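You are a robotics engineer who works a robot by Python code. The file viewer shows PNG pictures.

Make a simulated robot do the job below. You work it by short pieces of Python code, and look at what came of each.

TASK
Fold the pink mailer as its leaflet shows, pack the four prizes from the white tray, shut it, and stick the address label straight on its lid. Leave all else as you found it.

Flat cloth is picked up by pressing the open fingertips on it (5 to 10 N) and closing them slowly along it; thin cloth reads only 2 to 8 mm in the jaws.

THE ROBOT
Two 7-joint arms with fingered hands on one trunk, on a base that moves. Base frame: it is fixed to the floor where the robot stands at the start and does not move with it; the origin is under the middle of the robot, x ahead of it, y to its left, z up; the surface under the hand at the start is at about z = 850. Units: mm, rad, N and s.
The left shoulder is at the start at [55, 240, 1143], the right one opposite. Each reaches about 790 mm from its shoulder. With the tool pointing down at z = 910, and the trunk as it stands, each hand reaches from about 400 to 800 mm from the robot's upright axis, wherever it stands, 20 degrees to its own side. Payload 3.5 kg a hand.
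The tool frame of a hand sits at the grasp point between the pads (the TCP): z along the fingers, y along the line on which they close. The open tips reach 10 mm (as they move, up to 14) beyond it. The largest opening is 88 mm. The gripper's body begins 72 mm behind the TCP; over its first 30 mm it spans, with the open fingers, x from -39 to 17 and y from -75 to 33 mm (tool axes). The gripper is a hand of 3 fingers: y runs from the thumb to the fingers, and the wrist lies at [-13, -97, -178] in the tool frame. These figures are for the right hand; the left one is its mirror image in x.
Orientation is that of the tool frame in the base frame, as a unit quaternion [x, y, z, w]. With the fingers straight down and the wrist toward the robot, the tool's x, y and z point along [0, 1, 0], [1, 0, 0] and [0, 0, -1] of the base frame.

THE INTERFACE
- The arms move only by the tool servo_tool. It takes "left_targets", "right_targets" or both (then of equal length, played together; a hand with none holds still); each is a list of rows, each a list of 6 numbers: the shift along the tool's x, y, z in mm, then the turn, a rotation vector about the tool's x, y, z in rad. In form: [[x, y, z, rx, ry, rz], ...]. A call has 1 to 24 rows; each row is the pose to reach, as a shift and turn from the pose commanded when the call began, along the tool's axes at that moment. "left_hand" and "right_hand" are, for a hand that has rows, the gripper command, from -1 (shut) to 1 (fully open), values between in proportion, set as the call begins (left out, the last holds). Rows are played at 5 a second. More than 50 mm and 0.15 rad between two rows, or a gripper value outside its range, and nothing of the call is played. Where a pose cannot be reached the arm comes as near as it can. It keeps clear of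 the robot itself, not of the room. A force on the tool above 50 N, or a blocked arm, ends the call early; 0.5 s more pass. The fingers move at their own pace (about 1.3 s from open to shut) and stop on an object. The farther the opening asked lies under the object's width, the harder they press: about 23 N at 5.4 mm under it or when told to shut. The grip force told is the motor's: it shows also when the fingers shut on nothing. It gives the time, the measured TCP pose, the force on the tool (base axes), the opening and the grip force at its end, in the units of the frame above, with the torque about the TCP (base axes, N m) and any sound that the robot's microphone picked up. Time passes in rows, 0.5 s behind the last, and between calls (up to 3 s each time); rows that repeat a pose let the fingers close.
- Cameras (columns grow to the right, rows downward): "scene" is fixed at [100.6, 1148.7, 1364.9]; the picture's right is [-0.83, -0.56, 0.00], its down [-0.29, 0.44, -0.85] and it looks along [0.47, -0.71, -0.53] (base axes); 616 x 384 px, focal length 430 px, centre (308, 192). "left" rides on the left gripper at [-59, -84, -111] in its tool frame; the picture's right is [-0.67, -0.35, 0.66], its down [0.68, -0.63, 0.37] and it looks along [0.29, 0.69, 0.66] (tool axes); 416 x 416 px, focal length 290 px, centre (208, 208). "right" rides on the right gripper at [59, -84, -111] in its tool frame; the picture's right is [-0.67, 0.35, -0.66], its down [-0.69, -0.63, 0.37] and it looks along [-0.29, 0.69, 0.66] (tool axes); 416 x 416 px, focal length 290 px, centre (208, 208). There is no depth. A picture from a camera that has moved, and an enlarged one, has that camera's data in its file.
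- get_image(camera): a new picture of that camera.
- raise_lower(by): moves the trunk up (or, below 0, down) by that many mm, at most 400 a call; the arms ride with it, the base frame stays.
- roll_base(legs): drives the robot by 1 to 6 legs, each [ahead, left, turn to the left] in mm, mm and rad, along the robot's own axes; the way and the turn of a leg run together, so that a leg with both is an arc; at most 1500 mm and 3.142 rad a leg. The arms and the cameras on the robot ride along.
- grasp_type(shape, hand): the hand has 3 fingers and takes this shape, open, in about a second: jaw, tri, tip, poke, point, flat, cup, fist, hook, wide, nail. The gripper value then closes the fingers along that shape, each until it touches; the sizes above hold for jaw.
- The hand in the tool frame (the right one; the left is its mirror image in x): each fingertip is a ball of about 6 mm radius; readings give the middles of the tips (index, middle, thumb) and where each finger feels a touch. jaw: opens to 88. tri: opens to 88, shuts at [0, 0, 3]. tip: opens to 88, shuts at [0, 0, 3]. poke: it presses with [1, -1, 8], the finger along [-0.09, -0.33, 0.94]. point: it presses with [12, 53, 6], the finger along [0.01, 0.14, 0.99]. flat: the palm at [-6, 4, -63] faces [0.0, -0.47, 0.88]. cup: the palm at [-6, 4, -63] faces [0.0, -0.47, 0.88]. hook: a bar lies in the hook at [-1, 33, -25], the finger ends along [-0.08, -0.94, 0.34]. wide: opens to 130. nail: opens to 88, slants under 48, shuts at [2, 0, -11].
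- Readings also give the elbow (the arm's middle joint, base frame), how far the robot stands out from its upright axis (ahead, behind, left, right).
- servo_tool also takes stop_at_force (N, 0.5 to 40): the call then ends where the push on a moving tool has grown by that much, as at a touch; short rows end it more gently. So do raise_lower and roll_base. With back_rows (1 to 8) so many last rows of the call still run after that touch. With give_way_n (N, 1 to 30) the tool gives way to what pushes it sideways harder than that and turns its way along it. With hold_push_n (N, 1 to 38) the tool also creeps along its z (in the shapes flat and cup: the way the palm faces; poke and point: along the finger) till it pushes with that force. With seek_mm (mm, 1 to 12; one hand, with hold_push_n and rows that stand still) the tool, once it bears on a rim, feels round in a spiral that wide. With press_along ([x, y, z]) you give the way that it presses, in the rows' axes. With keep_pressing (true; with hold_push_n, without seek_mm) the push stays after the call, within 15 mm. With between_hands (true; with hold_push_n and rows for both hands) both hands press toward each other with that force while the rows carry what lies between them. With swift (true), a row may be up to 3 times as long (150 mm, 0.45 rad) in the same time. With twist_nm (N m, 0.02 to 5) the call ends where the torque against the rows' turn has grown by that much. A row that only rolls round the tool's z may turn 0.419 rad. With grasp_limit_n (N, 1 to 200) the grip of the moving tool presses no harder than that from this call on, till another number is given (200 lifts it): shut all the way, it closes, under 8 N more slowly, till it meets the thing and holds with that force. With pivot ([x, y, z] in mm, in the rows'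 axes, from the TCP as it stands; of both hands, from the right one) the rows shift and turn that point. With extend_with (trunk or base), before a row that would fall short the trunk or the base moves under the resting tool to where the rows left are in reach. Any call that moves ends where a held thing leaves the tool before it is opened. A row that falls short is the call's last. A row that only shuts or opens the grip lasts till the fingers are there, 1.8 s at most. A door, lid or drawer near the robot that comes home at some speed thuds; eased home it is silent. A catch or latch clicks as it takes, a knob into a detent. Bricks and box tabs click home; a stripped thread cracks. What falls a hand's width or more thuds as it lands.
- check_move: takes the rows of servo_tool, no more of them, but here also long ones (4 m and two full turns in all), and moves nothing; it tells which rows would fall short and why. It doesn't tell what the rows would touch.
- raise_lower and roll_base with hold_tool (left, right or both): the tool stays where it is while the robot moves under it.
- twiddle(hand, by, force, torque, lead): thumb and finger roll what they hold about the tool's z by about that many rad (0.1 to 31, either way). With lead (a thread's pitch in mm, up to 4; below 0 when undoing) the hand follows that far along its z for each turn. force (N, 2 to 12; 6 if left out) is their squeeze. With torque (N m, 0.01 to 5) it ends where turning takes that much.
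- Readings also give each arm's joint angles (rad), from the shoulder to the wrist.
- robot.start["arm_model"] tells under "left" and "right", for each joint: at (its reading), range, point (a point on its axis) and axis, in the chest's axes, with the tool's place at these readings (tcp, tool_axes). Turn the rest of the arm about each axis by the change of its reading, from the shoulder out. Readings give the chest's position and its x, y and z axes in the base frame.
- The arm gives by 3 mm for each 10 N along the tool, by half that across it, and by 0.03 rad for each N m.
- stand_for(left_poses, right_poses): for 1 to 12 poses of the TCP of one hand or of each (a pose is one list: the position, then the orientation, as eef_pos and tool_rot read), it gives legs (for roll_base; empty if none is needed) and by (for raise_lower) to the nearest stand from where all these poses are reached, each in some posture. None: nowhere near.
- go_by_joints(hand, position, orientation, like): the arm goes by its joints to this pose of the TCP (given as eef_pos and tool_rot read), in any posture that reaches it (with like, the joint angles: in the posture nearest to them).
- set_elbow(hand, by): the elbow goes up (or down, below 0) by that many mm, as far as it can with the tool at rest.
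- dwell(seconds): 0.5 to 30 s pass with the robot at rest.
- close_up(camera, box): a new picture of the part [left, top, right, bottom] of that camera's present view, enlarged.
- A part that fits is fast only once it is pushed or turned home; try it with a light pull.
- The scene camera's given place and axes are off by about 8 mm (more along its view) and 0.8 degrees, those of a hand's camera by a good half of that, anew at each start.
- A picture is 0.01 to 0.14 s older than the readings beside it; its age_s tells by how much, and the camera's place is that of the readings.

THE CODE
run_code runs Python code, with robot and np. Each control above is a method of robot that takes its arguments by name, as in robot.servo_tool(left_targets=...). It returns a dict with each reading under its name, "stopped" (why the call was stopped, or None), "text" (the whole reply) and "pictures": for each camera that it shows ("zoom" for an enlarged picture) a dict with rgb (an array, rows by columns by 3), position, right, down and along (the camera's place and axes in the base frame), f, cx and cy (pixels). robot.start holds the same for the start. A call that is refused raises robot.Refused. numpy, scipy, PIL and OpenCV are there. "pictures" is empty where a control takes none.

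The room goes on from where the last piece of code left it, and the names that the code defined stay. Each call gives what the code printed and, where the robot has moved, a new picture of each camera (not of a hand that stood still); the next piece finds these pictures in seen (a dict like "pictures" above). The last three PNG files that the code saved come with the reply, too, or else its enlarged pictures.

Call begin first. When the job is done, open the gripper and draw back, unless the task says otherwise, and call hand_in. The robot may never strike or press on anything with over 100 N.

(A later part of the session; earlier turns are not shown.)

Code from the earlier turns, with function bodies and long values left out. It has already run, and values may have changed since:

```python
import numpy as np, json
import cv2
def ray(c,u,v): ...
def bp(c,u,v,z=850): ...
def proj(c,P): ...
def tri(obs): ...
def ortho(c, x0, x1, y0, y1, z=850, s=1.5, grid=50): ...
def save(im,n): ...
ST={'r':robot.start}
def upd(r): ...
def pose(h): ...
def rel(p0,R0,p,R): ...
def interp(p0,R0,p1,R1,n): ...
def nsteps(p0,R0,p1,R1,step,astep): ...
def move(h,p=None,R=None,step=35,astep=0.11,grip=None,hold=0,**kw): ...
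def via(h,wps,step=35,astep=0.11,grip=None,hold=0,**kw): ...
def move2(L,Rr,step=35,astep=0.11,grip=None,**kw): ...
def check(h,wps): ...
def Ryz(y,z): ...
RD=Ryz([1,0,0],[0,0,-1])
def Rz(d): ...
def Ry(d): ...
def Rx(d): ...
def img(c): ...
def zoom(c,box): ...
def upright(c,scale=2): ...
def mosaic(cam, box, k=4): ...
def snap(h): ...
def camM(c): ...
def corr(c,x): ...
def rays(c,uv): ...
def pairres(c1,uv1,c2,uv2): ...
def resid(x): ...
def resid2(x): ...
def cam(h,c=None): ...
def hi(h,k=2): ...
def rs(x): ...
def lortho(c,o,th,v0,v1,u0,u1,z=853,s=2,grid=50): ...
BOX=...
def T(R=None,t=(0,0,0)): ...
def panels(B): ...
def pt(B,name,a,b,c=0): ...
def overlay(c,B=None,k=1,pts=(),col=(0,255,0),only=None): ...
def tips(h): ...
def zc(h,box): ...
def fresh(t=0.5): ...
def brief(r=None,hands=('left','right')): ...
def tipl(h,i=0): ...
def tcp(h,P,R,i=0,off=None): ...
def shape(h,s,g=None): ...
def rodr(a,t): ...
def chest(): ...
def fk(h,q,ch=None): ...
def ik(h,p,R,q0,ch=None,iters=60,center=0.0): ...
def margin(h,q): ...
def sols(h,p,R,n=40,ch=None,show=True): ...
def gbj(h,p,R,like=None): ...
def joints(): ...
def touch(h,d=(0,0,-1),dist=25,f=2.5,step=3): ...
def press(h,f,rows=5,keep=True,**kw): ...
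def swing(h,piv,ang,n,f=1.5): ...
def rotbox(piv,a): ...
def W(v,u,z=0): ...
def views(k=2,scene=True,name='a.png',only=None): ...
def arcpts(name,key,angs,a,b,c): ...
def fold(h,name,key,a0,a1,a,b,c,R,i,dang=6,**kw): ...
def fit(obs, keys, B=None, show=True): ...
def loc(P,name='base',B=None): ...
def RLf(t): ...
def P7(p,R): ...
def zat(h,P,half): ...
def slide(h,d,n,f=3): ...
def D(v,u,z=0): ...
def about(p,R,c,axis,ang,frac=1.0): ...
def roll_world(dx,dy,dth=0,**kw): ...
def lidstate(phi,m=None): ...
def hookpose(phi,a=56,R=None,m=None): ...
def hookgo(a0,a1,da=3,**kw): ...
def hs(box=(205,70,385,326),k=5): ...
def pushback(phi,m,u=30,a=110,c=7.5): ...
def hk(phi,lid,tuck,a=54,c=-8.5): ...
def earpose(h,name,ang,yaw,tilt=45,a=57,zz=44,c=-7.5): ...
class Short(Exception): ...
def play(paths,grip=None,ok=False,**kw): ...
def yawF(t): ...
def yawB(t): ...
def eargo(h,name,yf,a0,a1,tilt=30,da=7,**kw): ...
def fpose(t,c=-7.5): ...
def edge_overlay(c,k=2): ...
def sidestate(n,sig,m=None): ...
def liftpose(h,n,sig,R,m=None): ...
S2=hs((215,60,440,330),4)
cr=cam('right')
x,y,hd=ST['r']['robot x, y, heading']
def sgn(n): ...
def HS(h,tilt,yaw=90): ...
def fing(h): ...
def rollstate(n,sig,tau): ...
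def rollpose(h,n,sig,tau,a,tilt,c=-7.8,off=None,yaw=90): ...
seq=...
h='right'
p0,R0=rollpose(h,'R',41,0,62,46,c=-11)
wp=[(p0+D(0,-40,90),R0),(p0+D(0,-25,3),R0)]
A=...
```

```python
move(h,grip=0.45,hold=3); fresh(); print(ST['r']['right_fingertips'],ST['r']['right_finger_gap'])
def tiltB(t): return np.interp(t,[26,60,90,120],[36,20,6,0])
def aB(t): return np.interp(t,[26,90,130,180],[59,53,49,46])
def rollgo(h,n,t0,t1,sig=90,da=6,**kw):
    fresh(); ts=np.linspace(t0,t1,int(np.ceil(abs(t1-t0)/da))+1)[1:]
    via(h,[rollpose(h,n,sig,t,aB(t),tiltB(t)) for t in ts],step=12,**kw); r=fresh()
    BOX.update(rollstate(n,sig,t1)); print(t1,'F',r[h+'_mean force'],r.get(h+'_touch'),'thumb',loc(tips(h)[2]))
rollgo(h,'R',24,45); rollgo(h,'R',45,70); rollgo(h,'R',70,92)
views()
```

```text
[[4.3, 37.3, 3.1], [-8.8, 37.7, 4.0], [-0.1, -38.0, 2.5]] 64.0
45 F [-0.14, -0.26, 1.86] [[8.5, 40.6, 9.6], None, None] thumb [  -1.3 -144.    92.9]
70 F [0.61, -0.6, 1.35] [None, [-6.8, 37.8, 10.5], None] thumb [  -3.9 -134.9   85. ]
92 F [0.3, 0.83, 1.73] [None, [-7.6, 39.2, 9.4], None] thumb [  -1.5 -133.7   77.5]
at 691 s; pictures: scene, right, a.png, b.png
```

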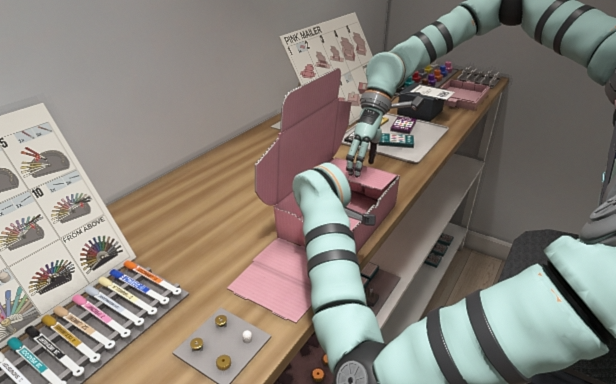

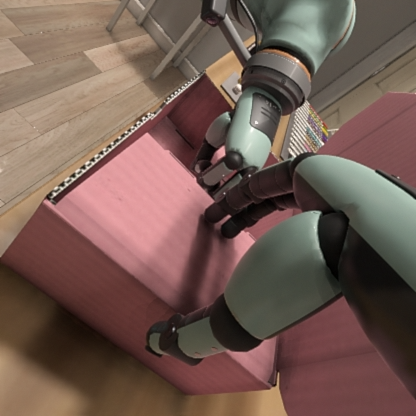

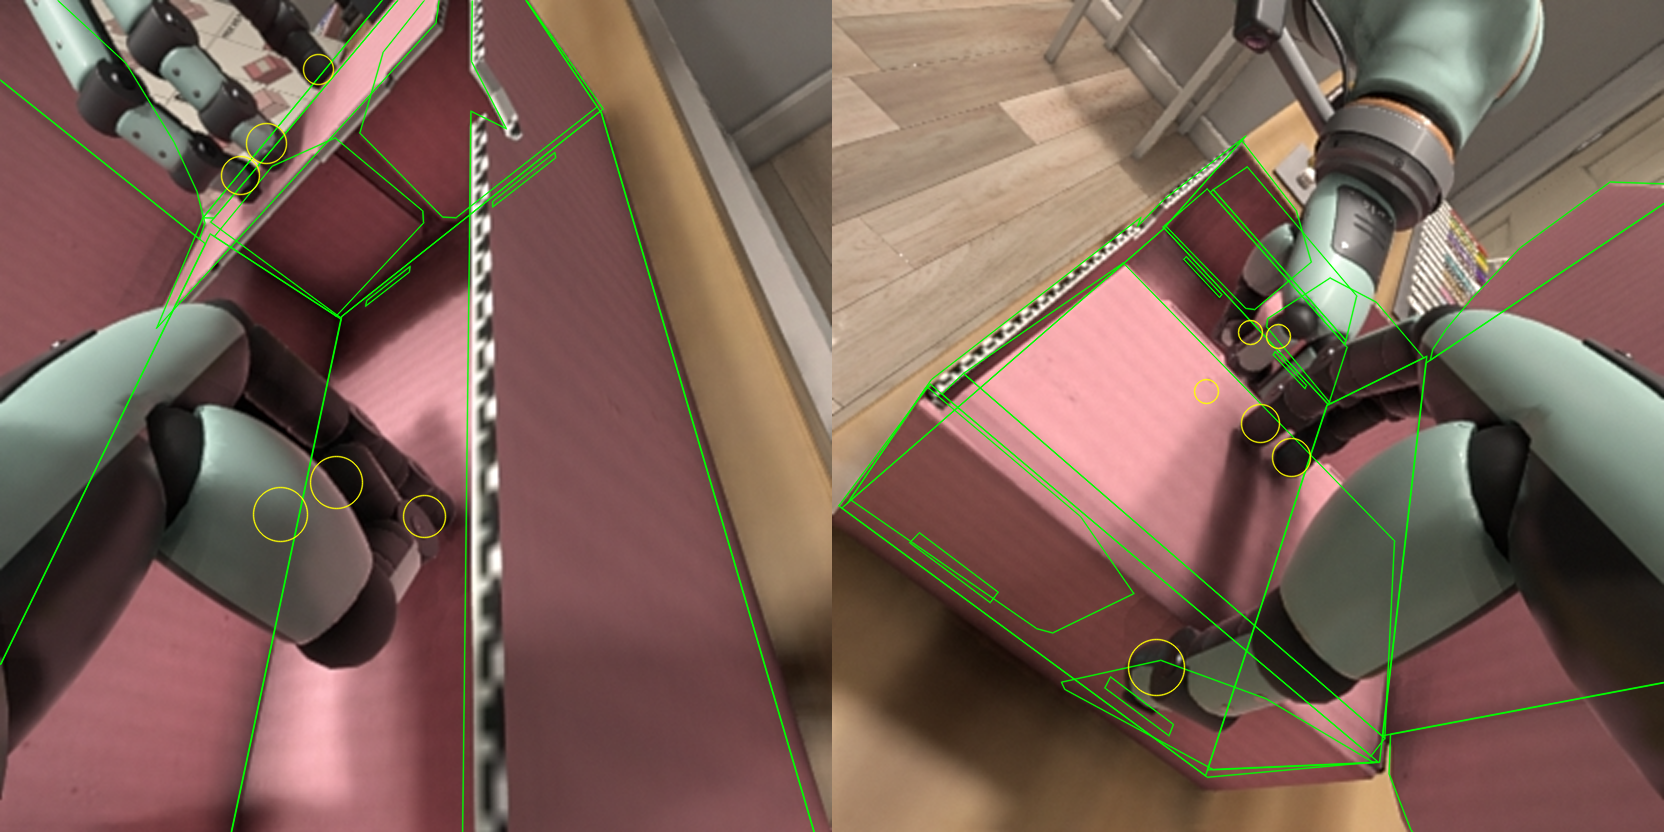

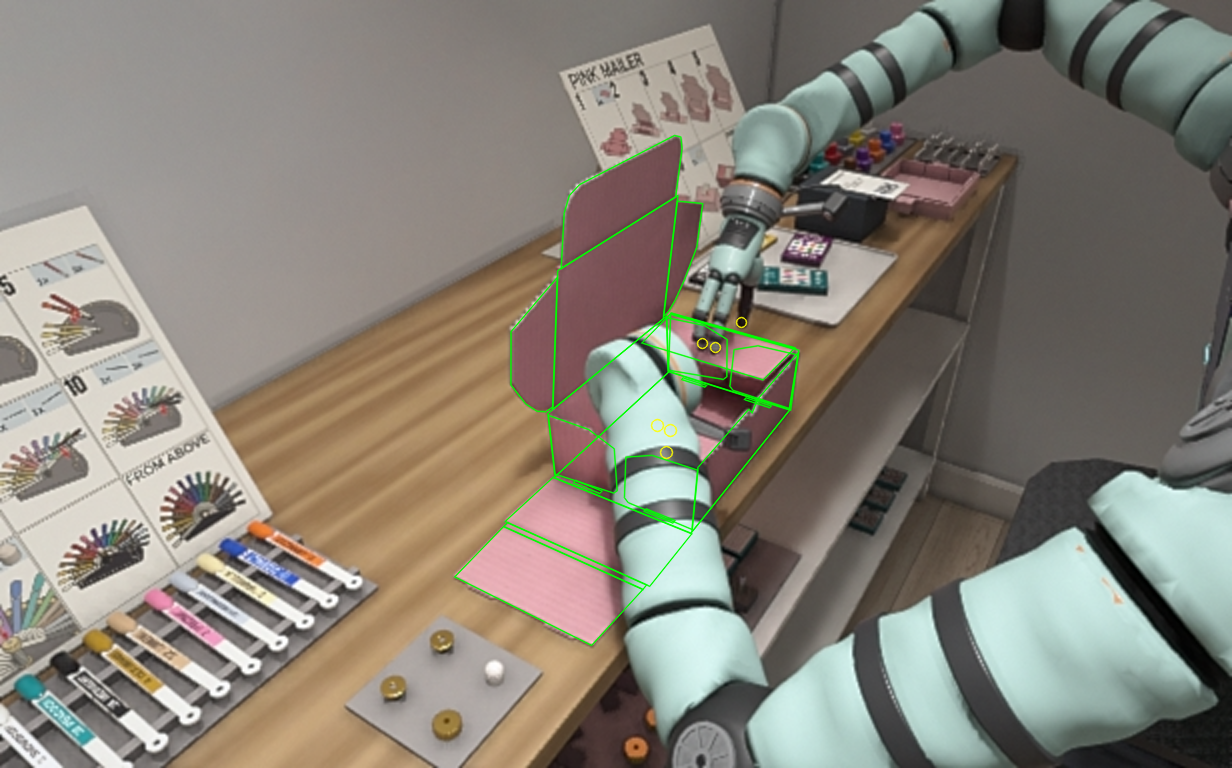

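```python
def pinchstep(h,n,tau,a=None,ut=124.5,rows=3,**kw):
    fresh(); s=sgn(n)
    P=pt(rollstate(n,90,tau),'i'+n,aB(tau) if a is None else a,0,-7.8); L=loc(P)
    op=ut-abs(L[1])-12; R=HS(h,tiltB(tau))
    p=P-R.apply([fing(h)[0],op/2+6,3.3])
    p0,R0=pose(h)
    r=play({h:interp(p0,R0,p,R,rows)},{h:float(np.clip(op/44-1,-1,1))},**kw); r=fresh()
    BOX.update(rollstate(n,90,tau))
    print(tau,'op %.0f'%op,r[h+'_finger_gap'],'gf',r[h+'_grip_force'],'F',r[h+'_mean force'],r.get(h+'_touch'),'fing',loc(tips(h)[1]),'thumb',loc(tips(h)[2]))
for t in (100,115,128,140): pinchstep(h,'R',t)
views(scene=False)
```

```text
100 op 55 56.4 gf 0.1 F [0.5, -0.38, 1.6] [None, [-8.7, 34.3, 10.1], None] fing [  7.4 -56.2  76.3] thumb [  -2.7 -125.6   71.4]
115 op 52 44.1 gf 0.7 F [-0.79, -1.74, 2.9] [None, [-8.0, 26.9, 9.5], [0.1, -23.4, 3.0]] fing [  7.7 -64.8  65.1] thumb [  -1.8 -122.4   64.3]
128 op 47 47.4 gf 0.0 F [-0.15, 0.19, 1.42] [None, [-10.1, 30.0, 9.7], None] fing [  6.4 -64.7  52. ] thumb [  -2.5 -124.7   53. ]
140 op 41 38.5 gf 0.4 F [-0.35, 0.45, 2.19] [[5.6, 22.4, 7.1], [-10.6, 24.2, 9.1], [-0.4, -19.5, 1.3]] fing [  8.3 -71.4  43.4] thumb [  -0.7 -122.6   45.2]
at 699 s; pictures: scene, right, a.png
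```

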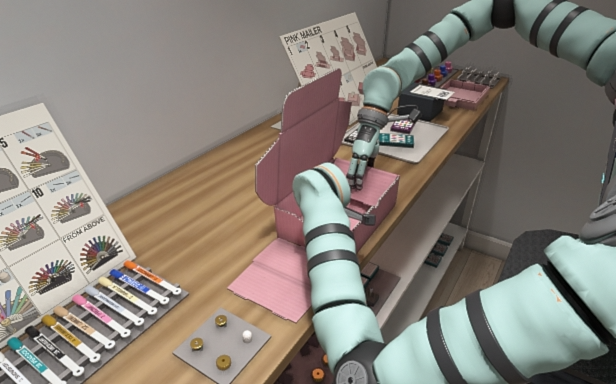

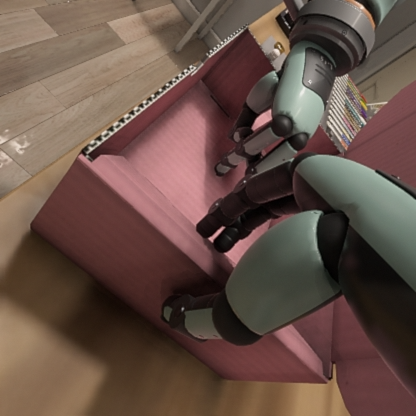

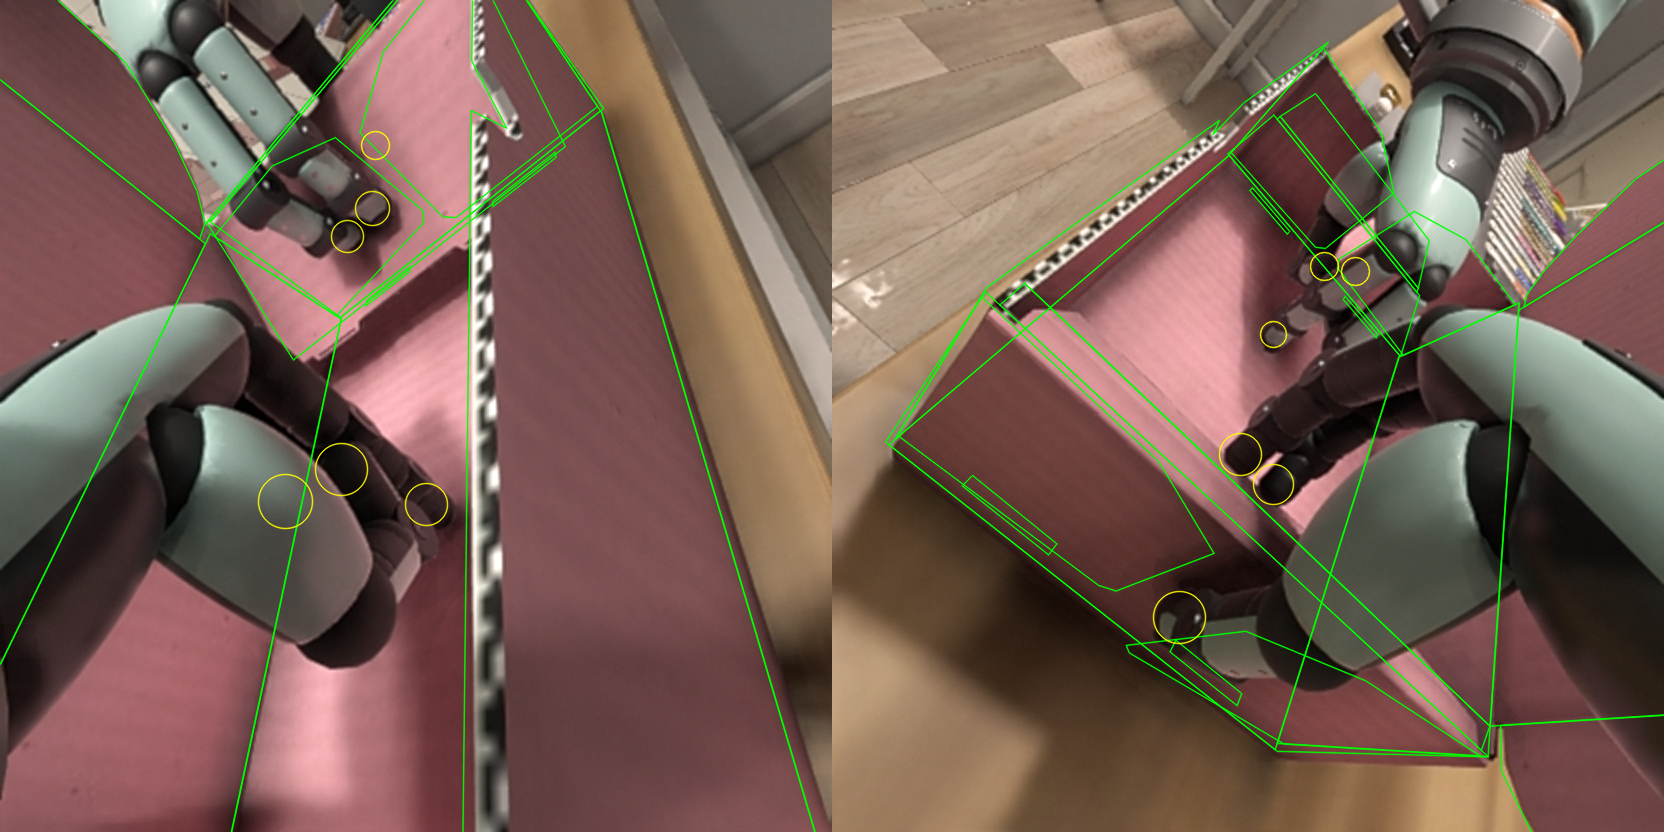

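```python
for t in (152,162,171): pinchstep(h,'R',t,a=46)
z1=zat('left',W(39,-109,8),50)
pinchstep(h,'R',180,a=46)
z2=zat('left',W(39,-109,8),50)
save(np.hstack([cv2.resize(z['rgb'],None,fx=2,fy=2) for z in (z1,z2)]),'a.png')
print(ST['r']['text'][-600:])
```

```text
152 op 32 32.6 gf 0.1 F [-0.69, 1.13, 2.25] [[5.3, 18.0, 5.9], [-9.3, 17.9, 6.0], None] fing [  8.6 -81.2  39.1] thumb [  -1.6 -125.    40.7]
162 op 26 24.2 gf 1.8 F [0.93, -1.33, 3.06] [[5.0, 12.8, 5.6], [-9.3, 13.2, 5.2], [0.0, -11.7, 1.6]] fing [  5.2 -89.3  32.3] thumb [  -2.7 -124.    33.3]
171 op 19 21.0 gf 9.0 F [-0.69, 2.2, 3.82] [[4.8, 13.2, 3.4], [-9.2, 12.5, 4.5], [1.8, -9.7, 2.3]] fing [  5.8 -90.   32.7] thumb [  -4.8 -120.4   33.3]
180 op 12 20.5 gf 12.0 F [-5.44, 9.88, 11.51] [[4.6, 15.1, 4.1], [-8.6, 15.3, 6.0], [0.9, -7.3, 2.3]] fing [  6.9 -90.7  30.8] thumb [  -3.6 -122.8   32.6]
moment: [0.22, 0.0, 0.06]
right_finger_gap: 20.5
right_grip_force: 12.0
right_shape: jaw
right_fingertips: [[5.1, 17.1, 3.0], [-9.6, 17.8, 4.1], [1.1, -14.2, 2.1]]
right_touch: [[4.6, 15.1, 4.1], [-8.6, 15.3, 6.0], [0.9, -7.3, 2.3]]
right_joint angles: [1.798, 0.958, -1.984, 1.602, -0.698, 0.712, 1.651]
right_elbow: [266.3, 150.2, 1216.6]
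trunk travel left (down, up): [-225.0, 230.0]
robot x, y, heading: [-67.0, 527.0, 0.004]
stands out: [566.0, 261.0, 422.0, 452.0]
chest position: [-57.6, 527.2, 1147.5]
chest axes: [[0.9901, 0.0025, -0.1402], [-0.0027, 1.0, -0.0013], [0.1402, 0.0017, 0.9901]]
at 709 s; pictures: scene, right, a.png
```

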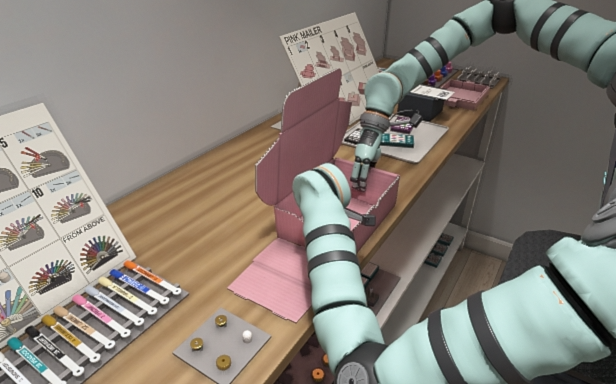

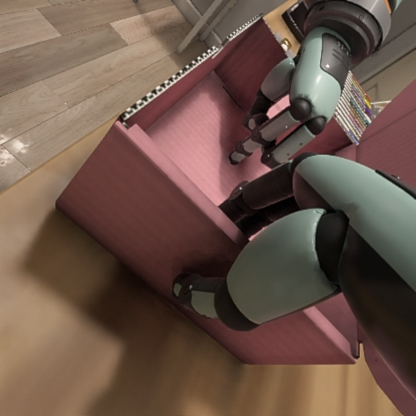

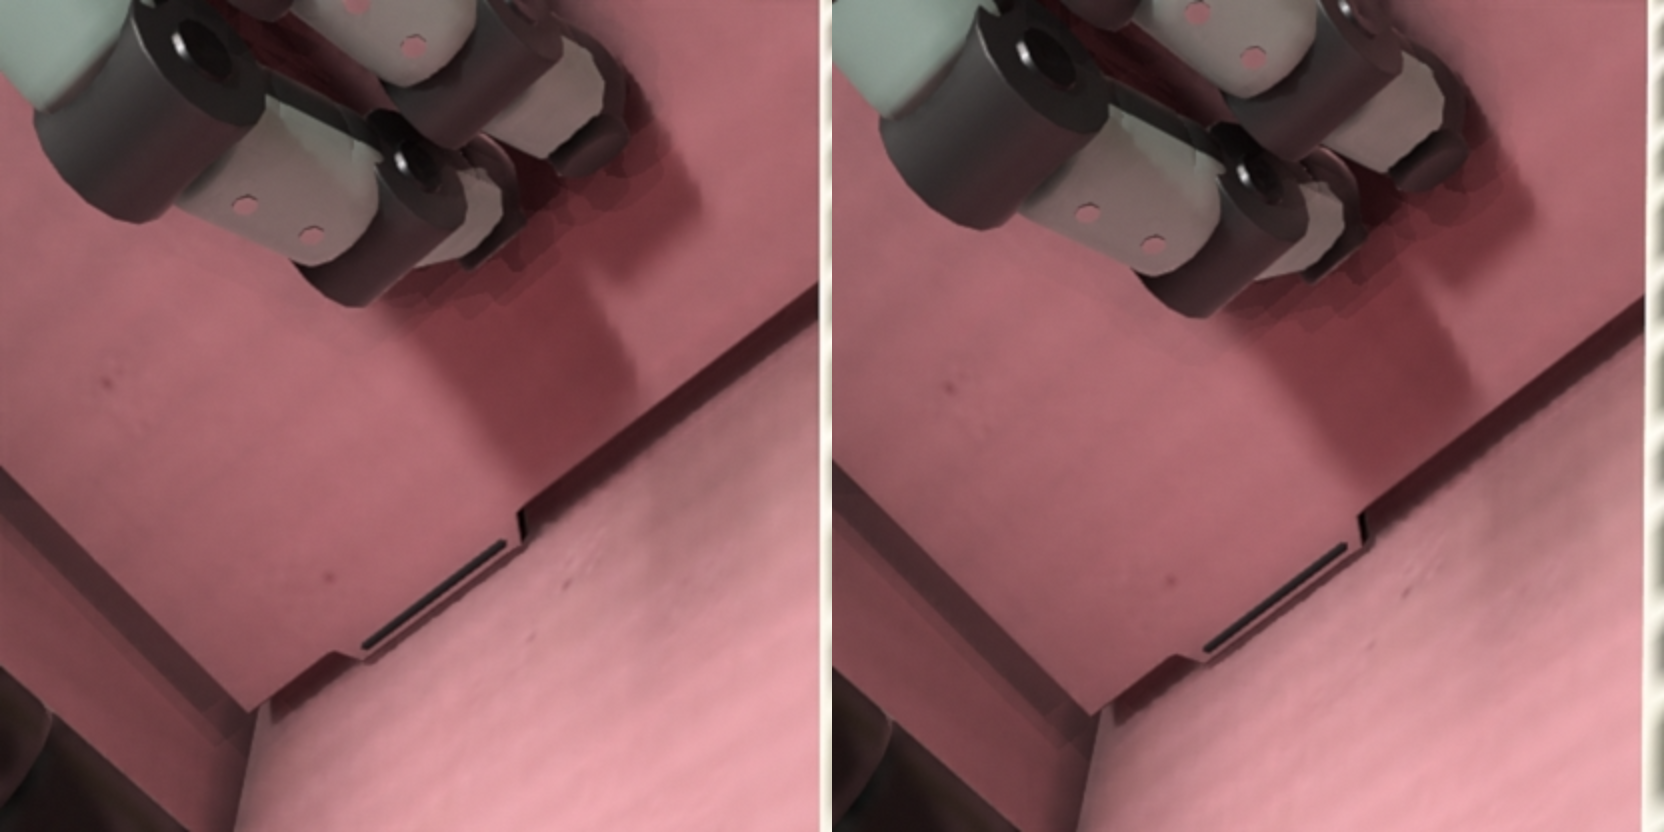

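```python
def nudge(h,d,rows=2,grip=None,**kw):
    R=pose(h)[1]; v=R.inv().apply(d)
    a={h+'_targets':[[float(x) for x in v*(i+1)/rows]+[0,0,0] for i in range(rows)]}
    if grip is not None: a[h+'_hand']=grip
    r=upd(robot.servo_tool(**a,**kw)); known=set(robot.start.keys())
    ex={k:r[k] for k in r if k not in known and 'mean force' not in k and '_touch' not in k and 'joints allow' not in k and 'still pressing' not in k}
    r2=fresh(); ex.update({k:r2[k] for k in r2 if k not in known and 'mean force' not in k and '_touch' not in k and 'joints allow' not in k and 'still pressing' not in k})
    print('nudge',r['stopped'],ex,'gap',r2[h+'_finger_gap'],'gf',r2[h+'_grip_force'],'F',r2[h+'_mean force'],r2.get(h+'_touch'),'tips',loc(tips(h)[1]),loc(tips(h)[2]))
    return r2
nudge(h,D(0,2.5,3.5))
nudge(h,D(0,0,1.5))
nudge(h,D(0,0,0),rows=5,grip=-1,grasp_limit_n=20)
z2=zat('left',W(39,-109,8),50); save(cv2.resize(z2['rgb'],None,fx=2,fy=2),'a.png')
```

```text
nudge None {} gap 20.5 gf 11.8 F [-2.76, 7.0, 4.05] [[4.8, 14.4, 3.6], [-9.0, 14.3, 4.6], [1.1, -9.4, 1.5]] tips [  6.8 -90.7  33.1] [  -3.  -122.4   33.6]
nudge None {} gap 20.2 gf 12.4 F [-3.5, 6.44, 1.92] [[5.1, 14.3, 3.2], [-9.4, 13.7, 5.5], [0.7, -8.9, 2.0]] tips [  7.  -90.5  33.2] [  -2.8 -122.3   33.8]
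nudge None {} gap 19.5 gf 19.9 F [-4.35, 5.16, 1.78] [[4.7, 13.1, 4.5], [-9.9, 14.0, 4.9], [-0.2, -8.8, 2.3]] tips [  7.  -90.6  33.2] [  -2.2 -121.    35. ]
at 714 s; pictures: scene, a.png
```

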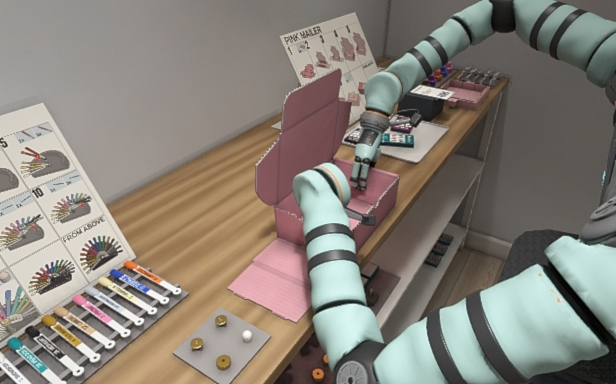

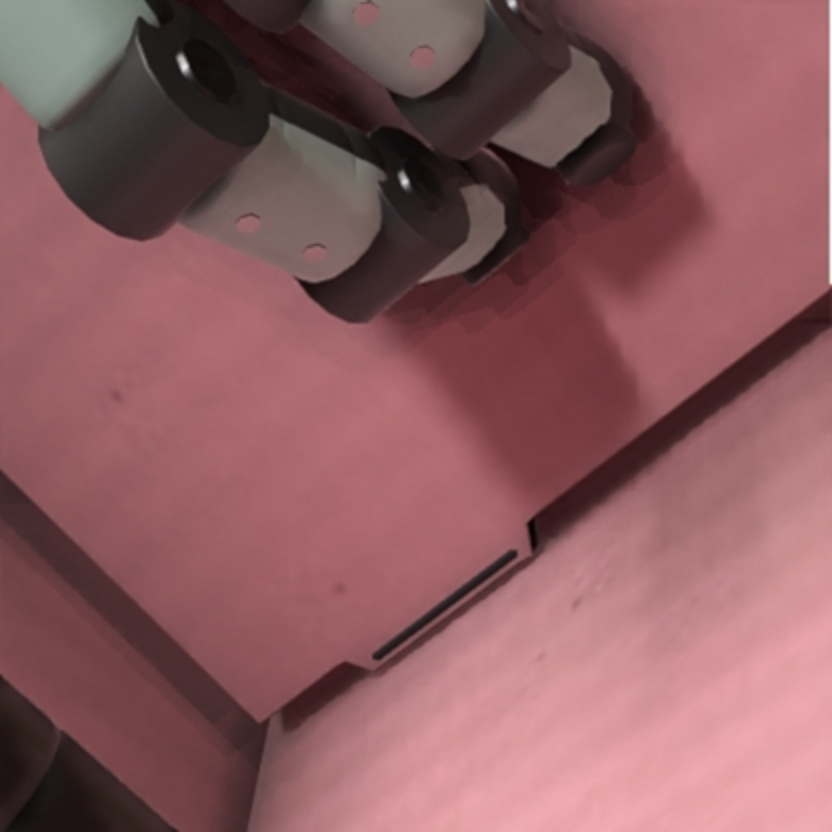

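```python
z1=zat('right',W(-74,-112,68),35); z2=zat('scene',W(-30,-105,50),32); z3=zat('left',W(70,-110,68),35); z4=zat('left',W(39,-95,3),35)
save(np.hstack([cv2.resize(z['rgb'],None,fx=2,fy=2,interpolation=cv2.INTER_CUBIC) for z in (z1,z3)]),'a.png')
save(cv2.resize(z2['rgb'],None,fx=2,fy=2,interpolation=cv2.INTER_CUBIC),'b.png')
BOX.update(rollstate('R',90,166))
save(np.hstack([cv2.resize(z4['rgb'],None,fx=2,fy=2,interpolation=cv2.INTER_CUBIC),overlay(z4,k=2)]),'c.png')
```

```text
at 714 s; pictures: a.png, b.png, c.png
```

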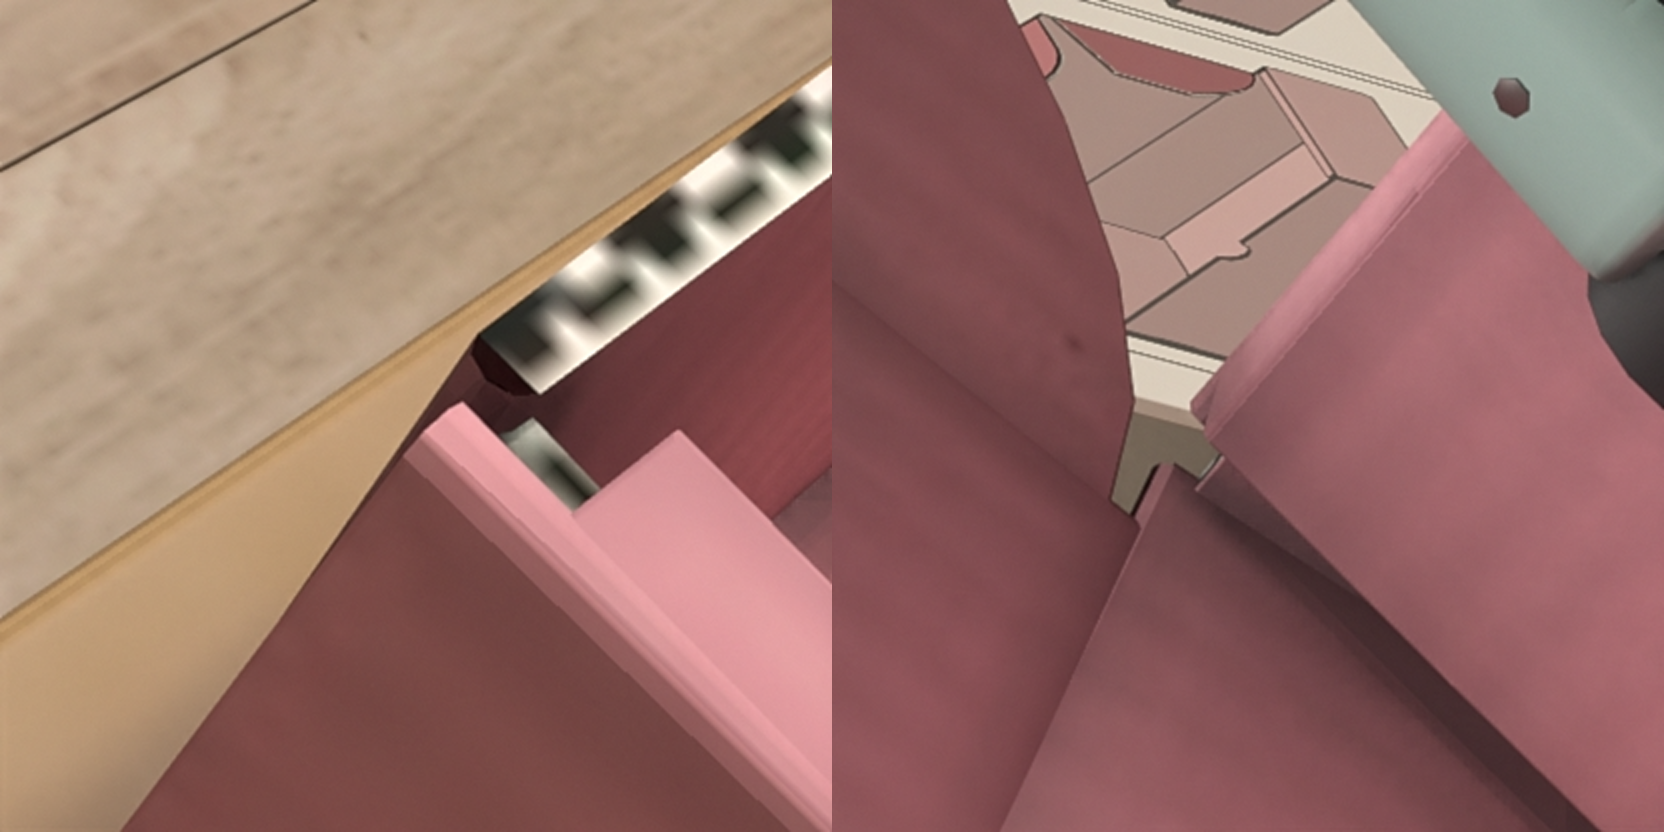

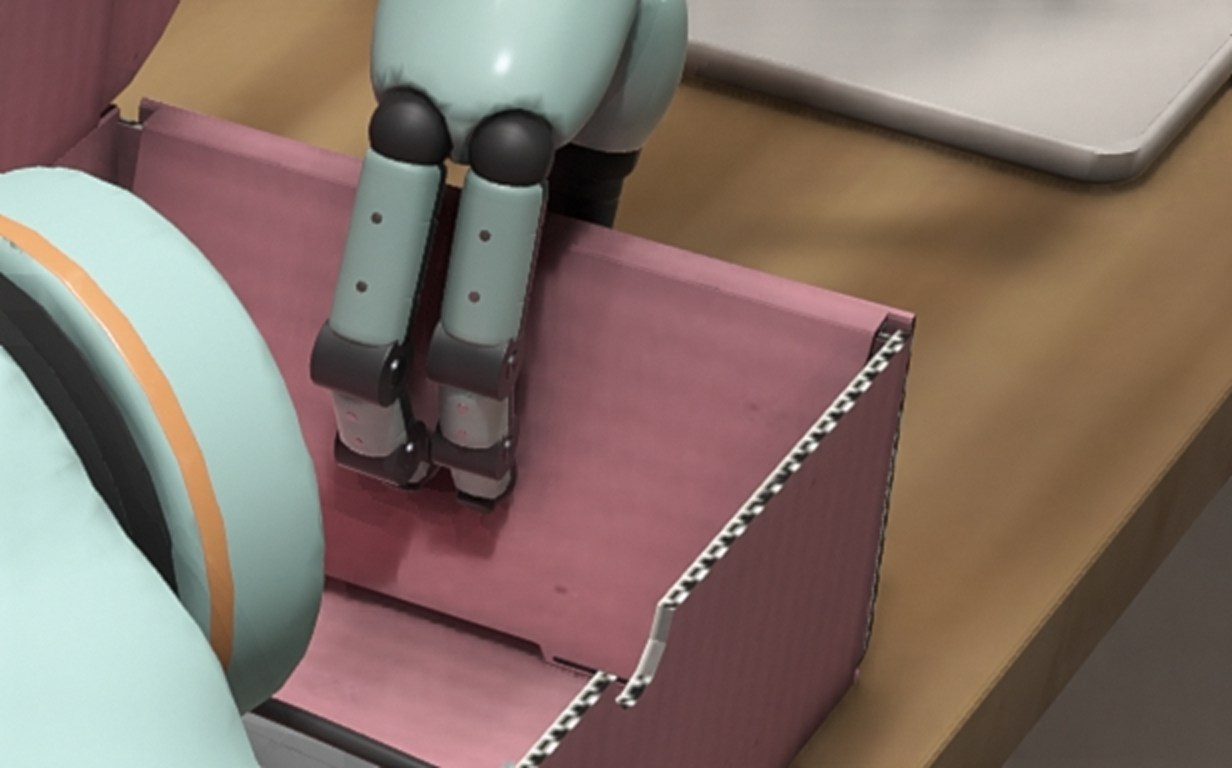

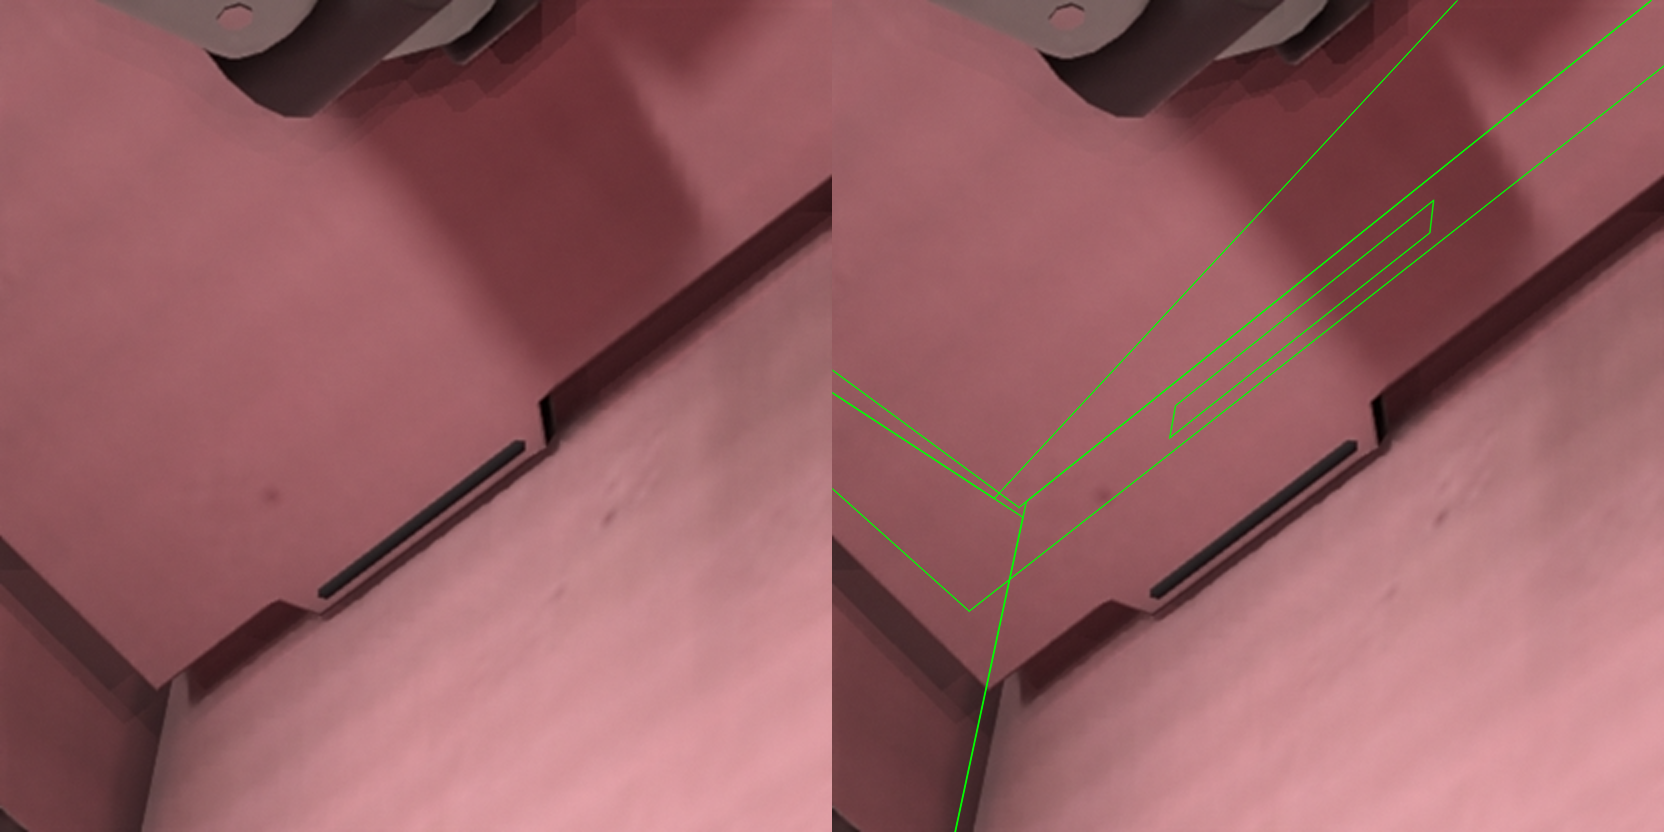

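```python
def lineuz(obs):
    # all points lie on one line along v: find its u,z in the box frame
    Mi=np.linalg.inv(panels(BOX)[0]['base']); A=[];b=[];rr=[]
    for c,k,u,v in obs:
        o=(Mi@np.append(c['position'],1))[:3]; d=Mi[:3,:3]@ray(c,u/k,v/k); n=np.array([d[2],-d[1]]); n/=np.linalg.norm(n)
        A.append(n); b.append(n@o[1:]); rr.append((o,d))
    x=np.linalg.lstsq(np.array(A),np.array(b),rcond=None)[0]
    print('u,z',x,'v',[round(float(o[0]+d[0]*((x-o[1:])@d[1:])/(d[1:]@d[1:])),1) for o,d in rr],'res',np.array(A)@x-b,'n',np.round(A,2).tolist()); return x
lineuz([(z4,2,157,688),(z4,2,280,600),(z4,2,555,388),(z2,2,538,643),(z2,2,330,577)])
print(loc(tri([(z1,679/2,430/2),(z2,870/2,335/2)])[0]),loc(tri([(z1,445/2,420/2),(z2,912/2,316/2)])[0]),loc(tri([(z1,538/2,393/2),(z2,897/2,333/2)])[0]))
def rayhit(c,k,u,v,axis,val):
    Mi=np.linalg.inv(panels(BOX)[0]['base']); o=(Mi@np.append(c['position'],1))[:3]; d=Mi[:3,:3]@ray(c,u/k,v/k)
    return o+d*(val-o[axis])/d[axis]
print('corner',rayhit(z4,2,157,688,0,68),'tab',rayhit(z4,2,320,612,0,52),rayhit(z4,2,548,443,0,26),'tab on floor',rayhit(z4,2,320,612,2,0.5),rayhit(z4,2,548,443,2,0.5))
print('back crease',rayhit(z4,2,172,680,2,0.5),rayhit(z4,2,143,830,2,0.5))
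print('top',rayhit(z3,2,1210-832,432,0,71),rayhit(z3,2,1192-832,405,0,75),rayhit(z3,2,1138-832,520,0,79))
views(scene=False)
```

```text
u,z [-96.2  -2.6] v [77.7, 62.2, 30.1, -20.3, 21.8] res [-0.2  0.2 -0.  -0.1  0.1] n [[-0.46, 0.89], [-0.46, 0.89], [-0.46, 0.89], [-0.58, 0.81], [-0.58, 0.81]]
[ -69.6 -108.6   71.8] [ -73.8 -116.5   72.9] [ -73.1 -111.7   71.7]
corner [ 68.  -85.3   3.2] tab [ 52.  -85.1   0.1] [ 26.  -83.8   0.7] tab on floor [ 51.4 -84.4   0.5] [ 26.3 -84.2   0.5]
back crease [ 70.6 -90.1   0.5] [ 70.2 -73.3   0.5]
top [  71.  -107.8   70.4] [  75.  -114.1   71.6] [  79.  -104.4   70.7]
at 714 s; pictures: a.png
```

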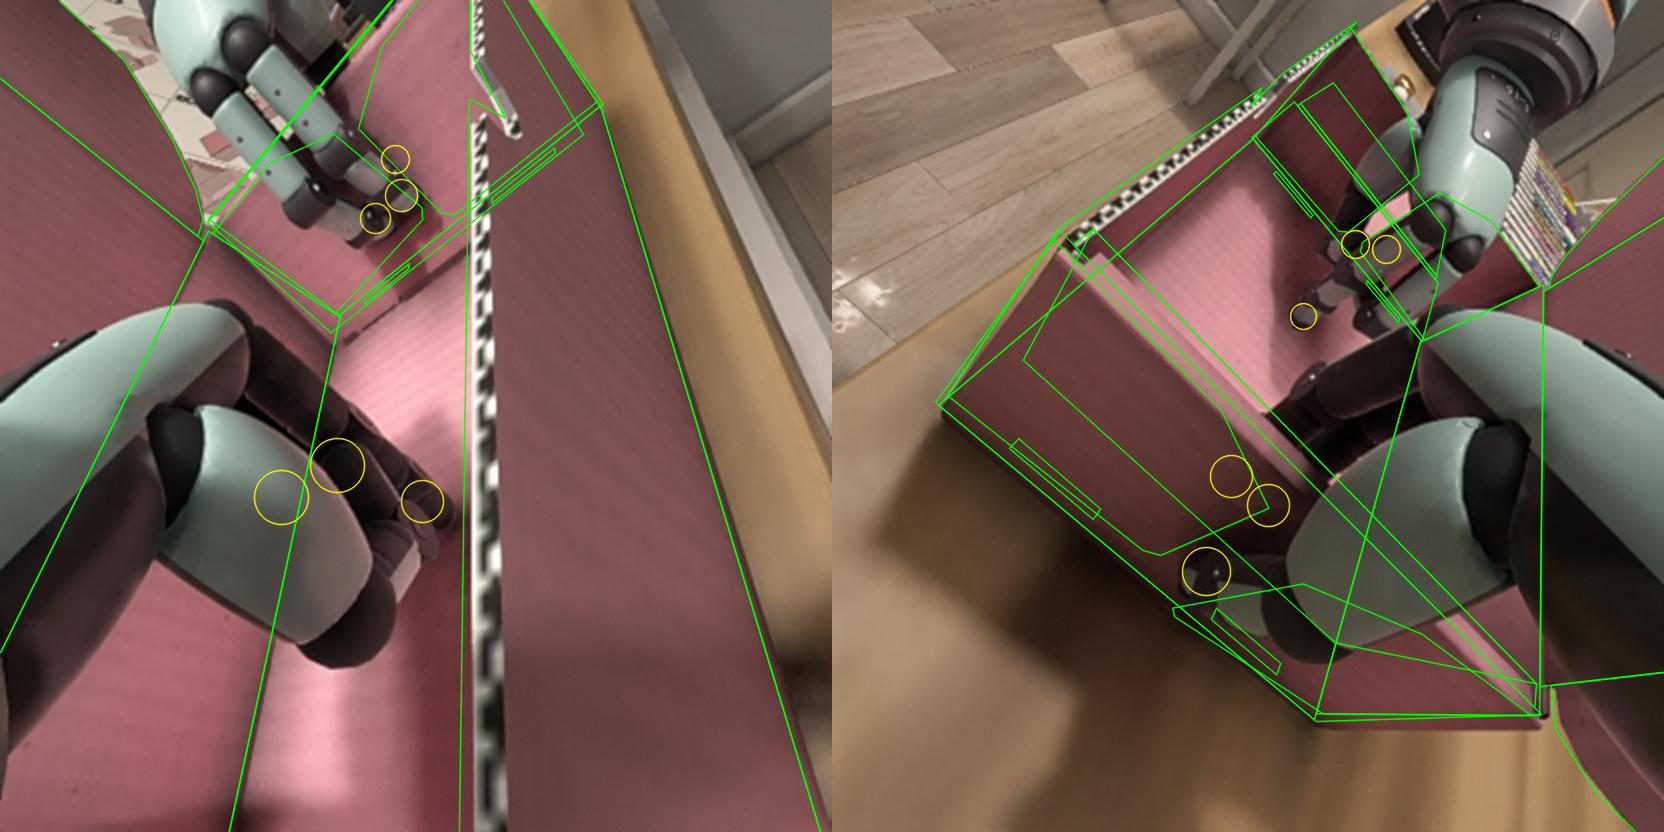

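```python
nudge(h,D(0,4.5,0),rows=4,grip=30/44-1)
p,R=pose(h); print(loc(p))
r=move(h,p+D(0,2,-19),step=3,stop_at_force=6,ok=True); fresh(); brief(hands=[h]); print(loc(tips(h)[1]),loc(tips(h)[2]))
z2=zat('scene',W(-30,-105,50),32); save(cv2.resize(z2['rgb'],None,fx=2,fy=2,interpolation=cv2.INTER_CUBIC),'b.png')
```

```text
nudge None {} gap 31.2 gf 0.1 F [0.19, 0.63, 0.5] [[6.5, 17.9, 6.1], [-9.1, 17.9, 5.8], None] tips [  7.6 -83.7  31.5] [  -1.  -125.7   31.9]
[  -1.5 -108.    34.5]
t=717.7 stopped=None
 right: p=[431.2, 421.1, 867.5] y=[-0.03, 1.0, -0.0] z=[-0.0, -0.0, -1.0] F=[-0.32, 0.34, 0.52] gap=31.9 gf=14.1 touch=[[5.3, 17.2, 4.9], [-9.6, 16.8, 5.5], [0.7, -12.3, 1.9]]
 left_still pressing with: 15
[  8.  -81.6  11.9] [  -0.5 -122.4   13.1]
at 718 s; pictures: scene, right, b.png
```

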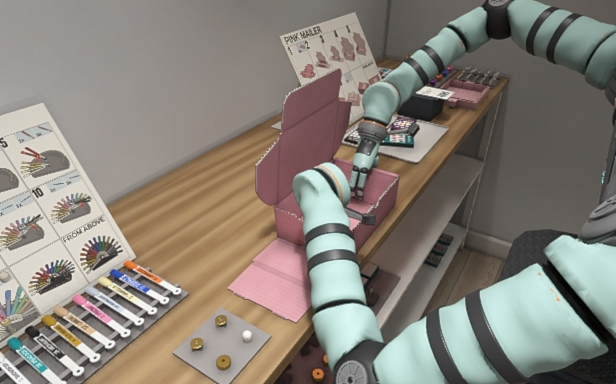

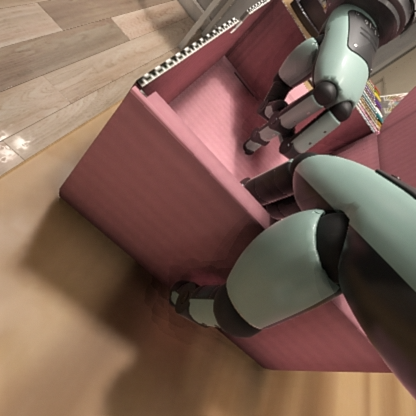

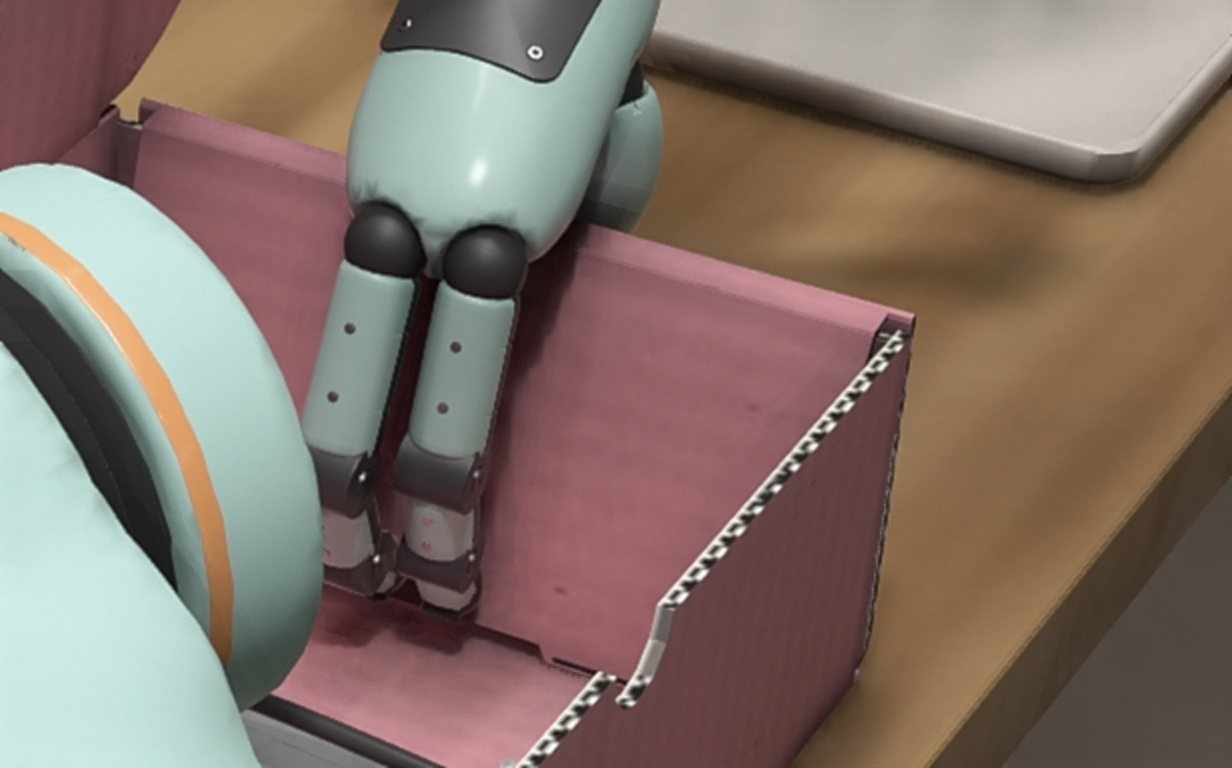

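```python
nudge(h,D(0,-2,1),rows=5,grip=22/44-1,grasp_limit_n=30)
z2=zat('left',W(39,-100,8),50); save(cv2.resize(z2['rgb'],None,fx=2,fy=2),'a.png')
```

```text
nudge None {} gap 21.3 gf 4.6 F [0.39, -0.58, 0.22] [[4.3, 12.2, 4.1], [-9.4, 12.3, 4.0], [0.2, -10.5, 1.7]] tips [  8.6 -91.   14.6] [  -0.5 -122.2   16.5]
at 720 s; pictures: scene, right, a.png
```

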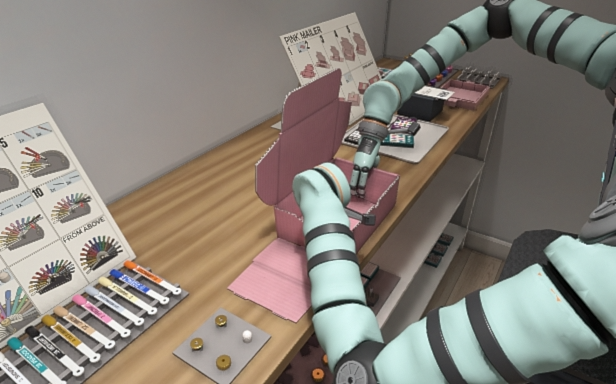

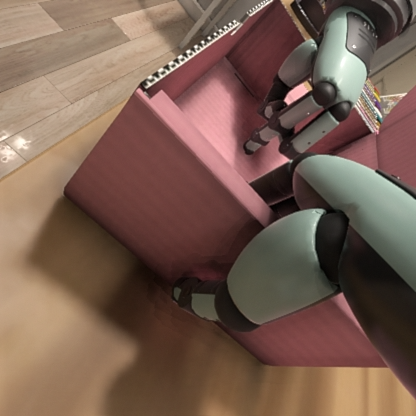

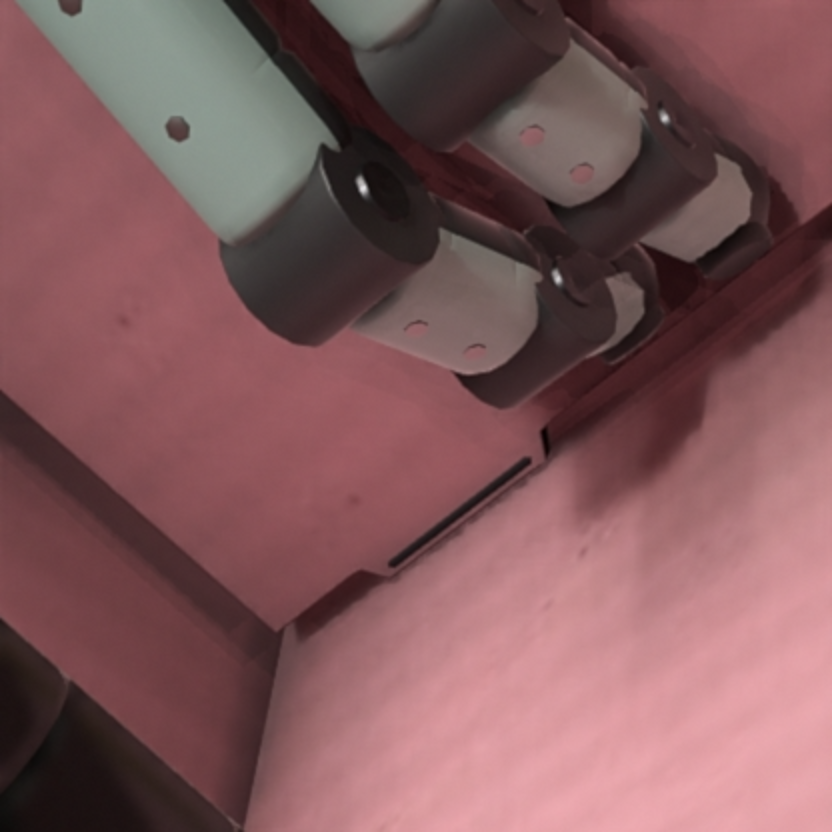

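```python
nudge(h,D(0,-3.5,0),rows=4,grip=14/44-1)
nudge(h,D(0,-2.5,0),rows=5,grip=4/44-1)
z2=zat('left',W(39,-105,8),50); save(cv2.resize(z2['rgb'],None,fx=2,fy=2),'a.png')
```

```text
nudge None {} gap 18.1 gf 17.9 F [-2.01, -2.81, 0.04] [[4.9, 7.9, 1.8], None, [-0.2, -5.5, 0.8]] tips [  8.5 -97.4  14. ] [   0.3 -121.9   14. ]
nudge None {} gap 10.9 gf 22.9 F [0.97, -1.88, -2.15] [[4.8, 6.3, 1.4], [-9.1, 5.9, 1.6], [0.2, -3.1, 0.8]] tips [   8.5 -104.    14.9] [  -0.7 -120.2   14.8]
at 724 s; pictures: scene, right, a.png
```

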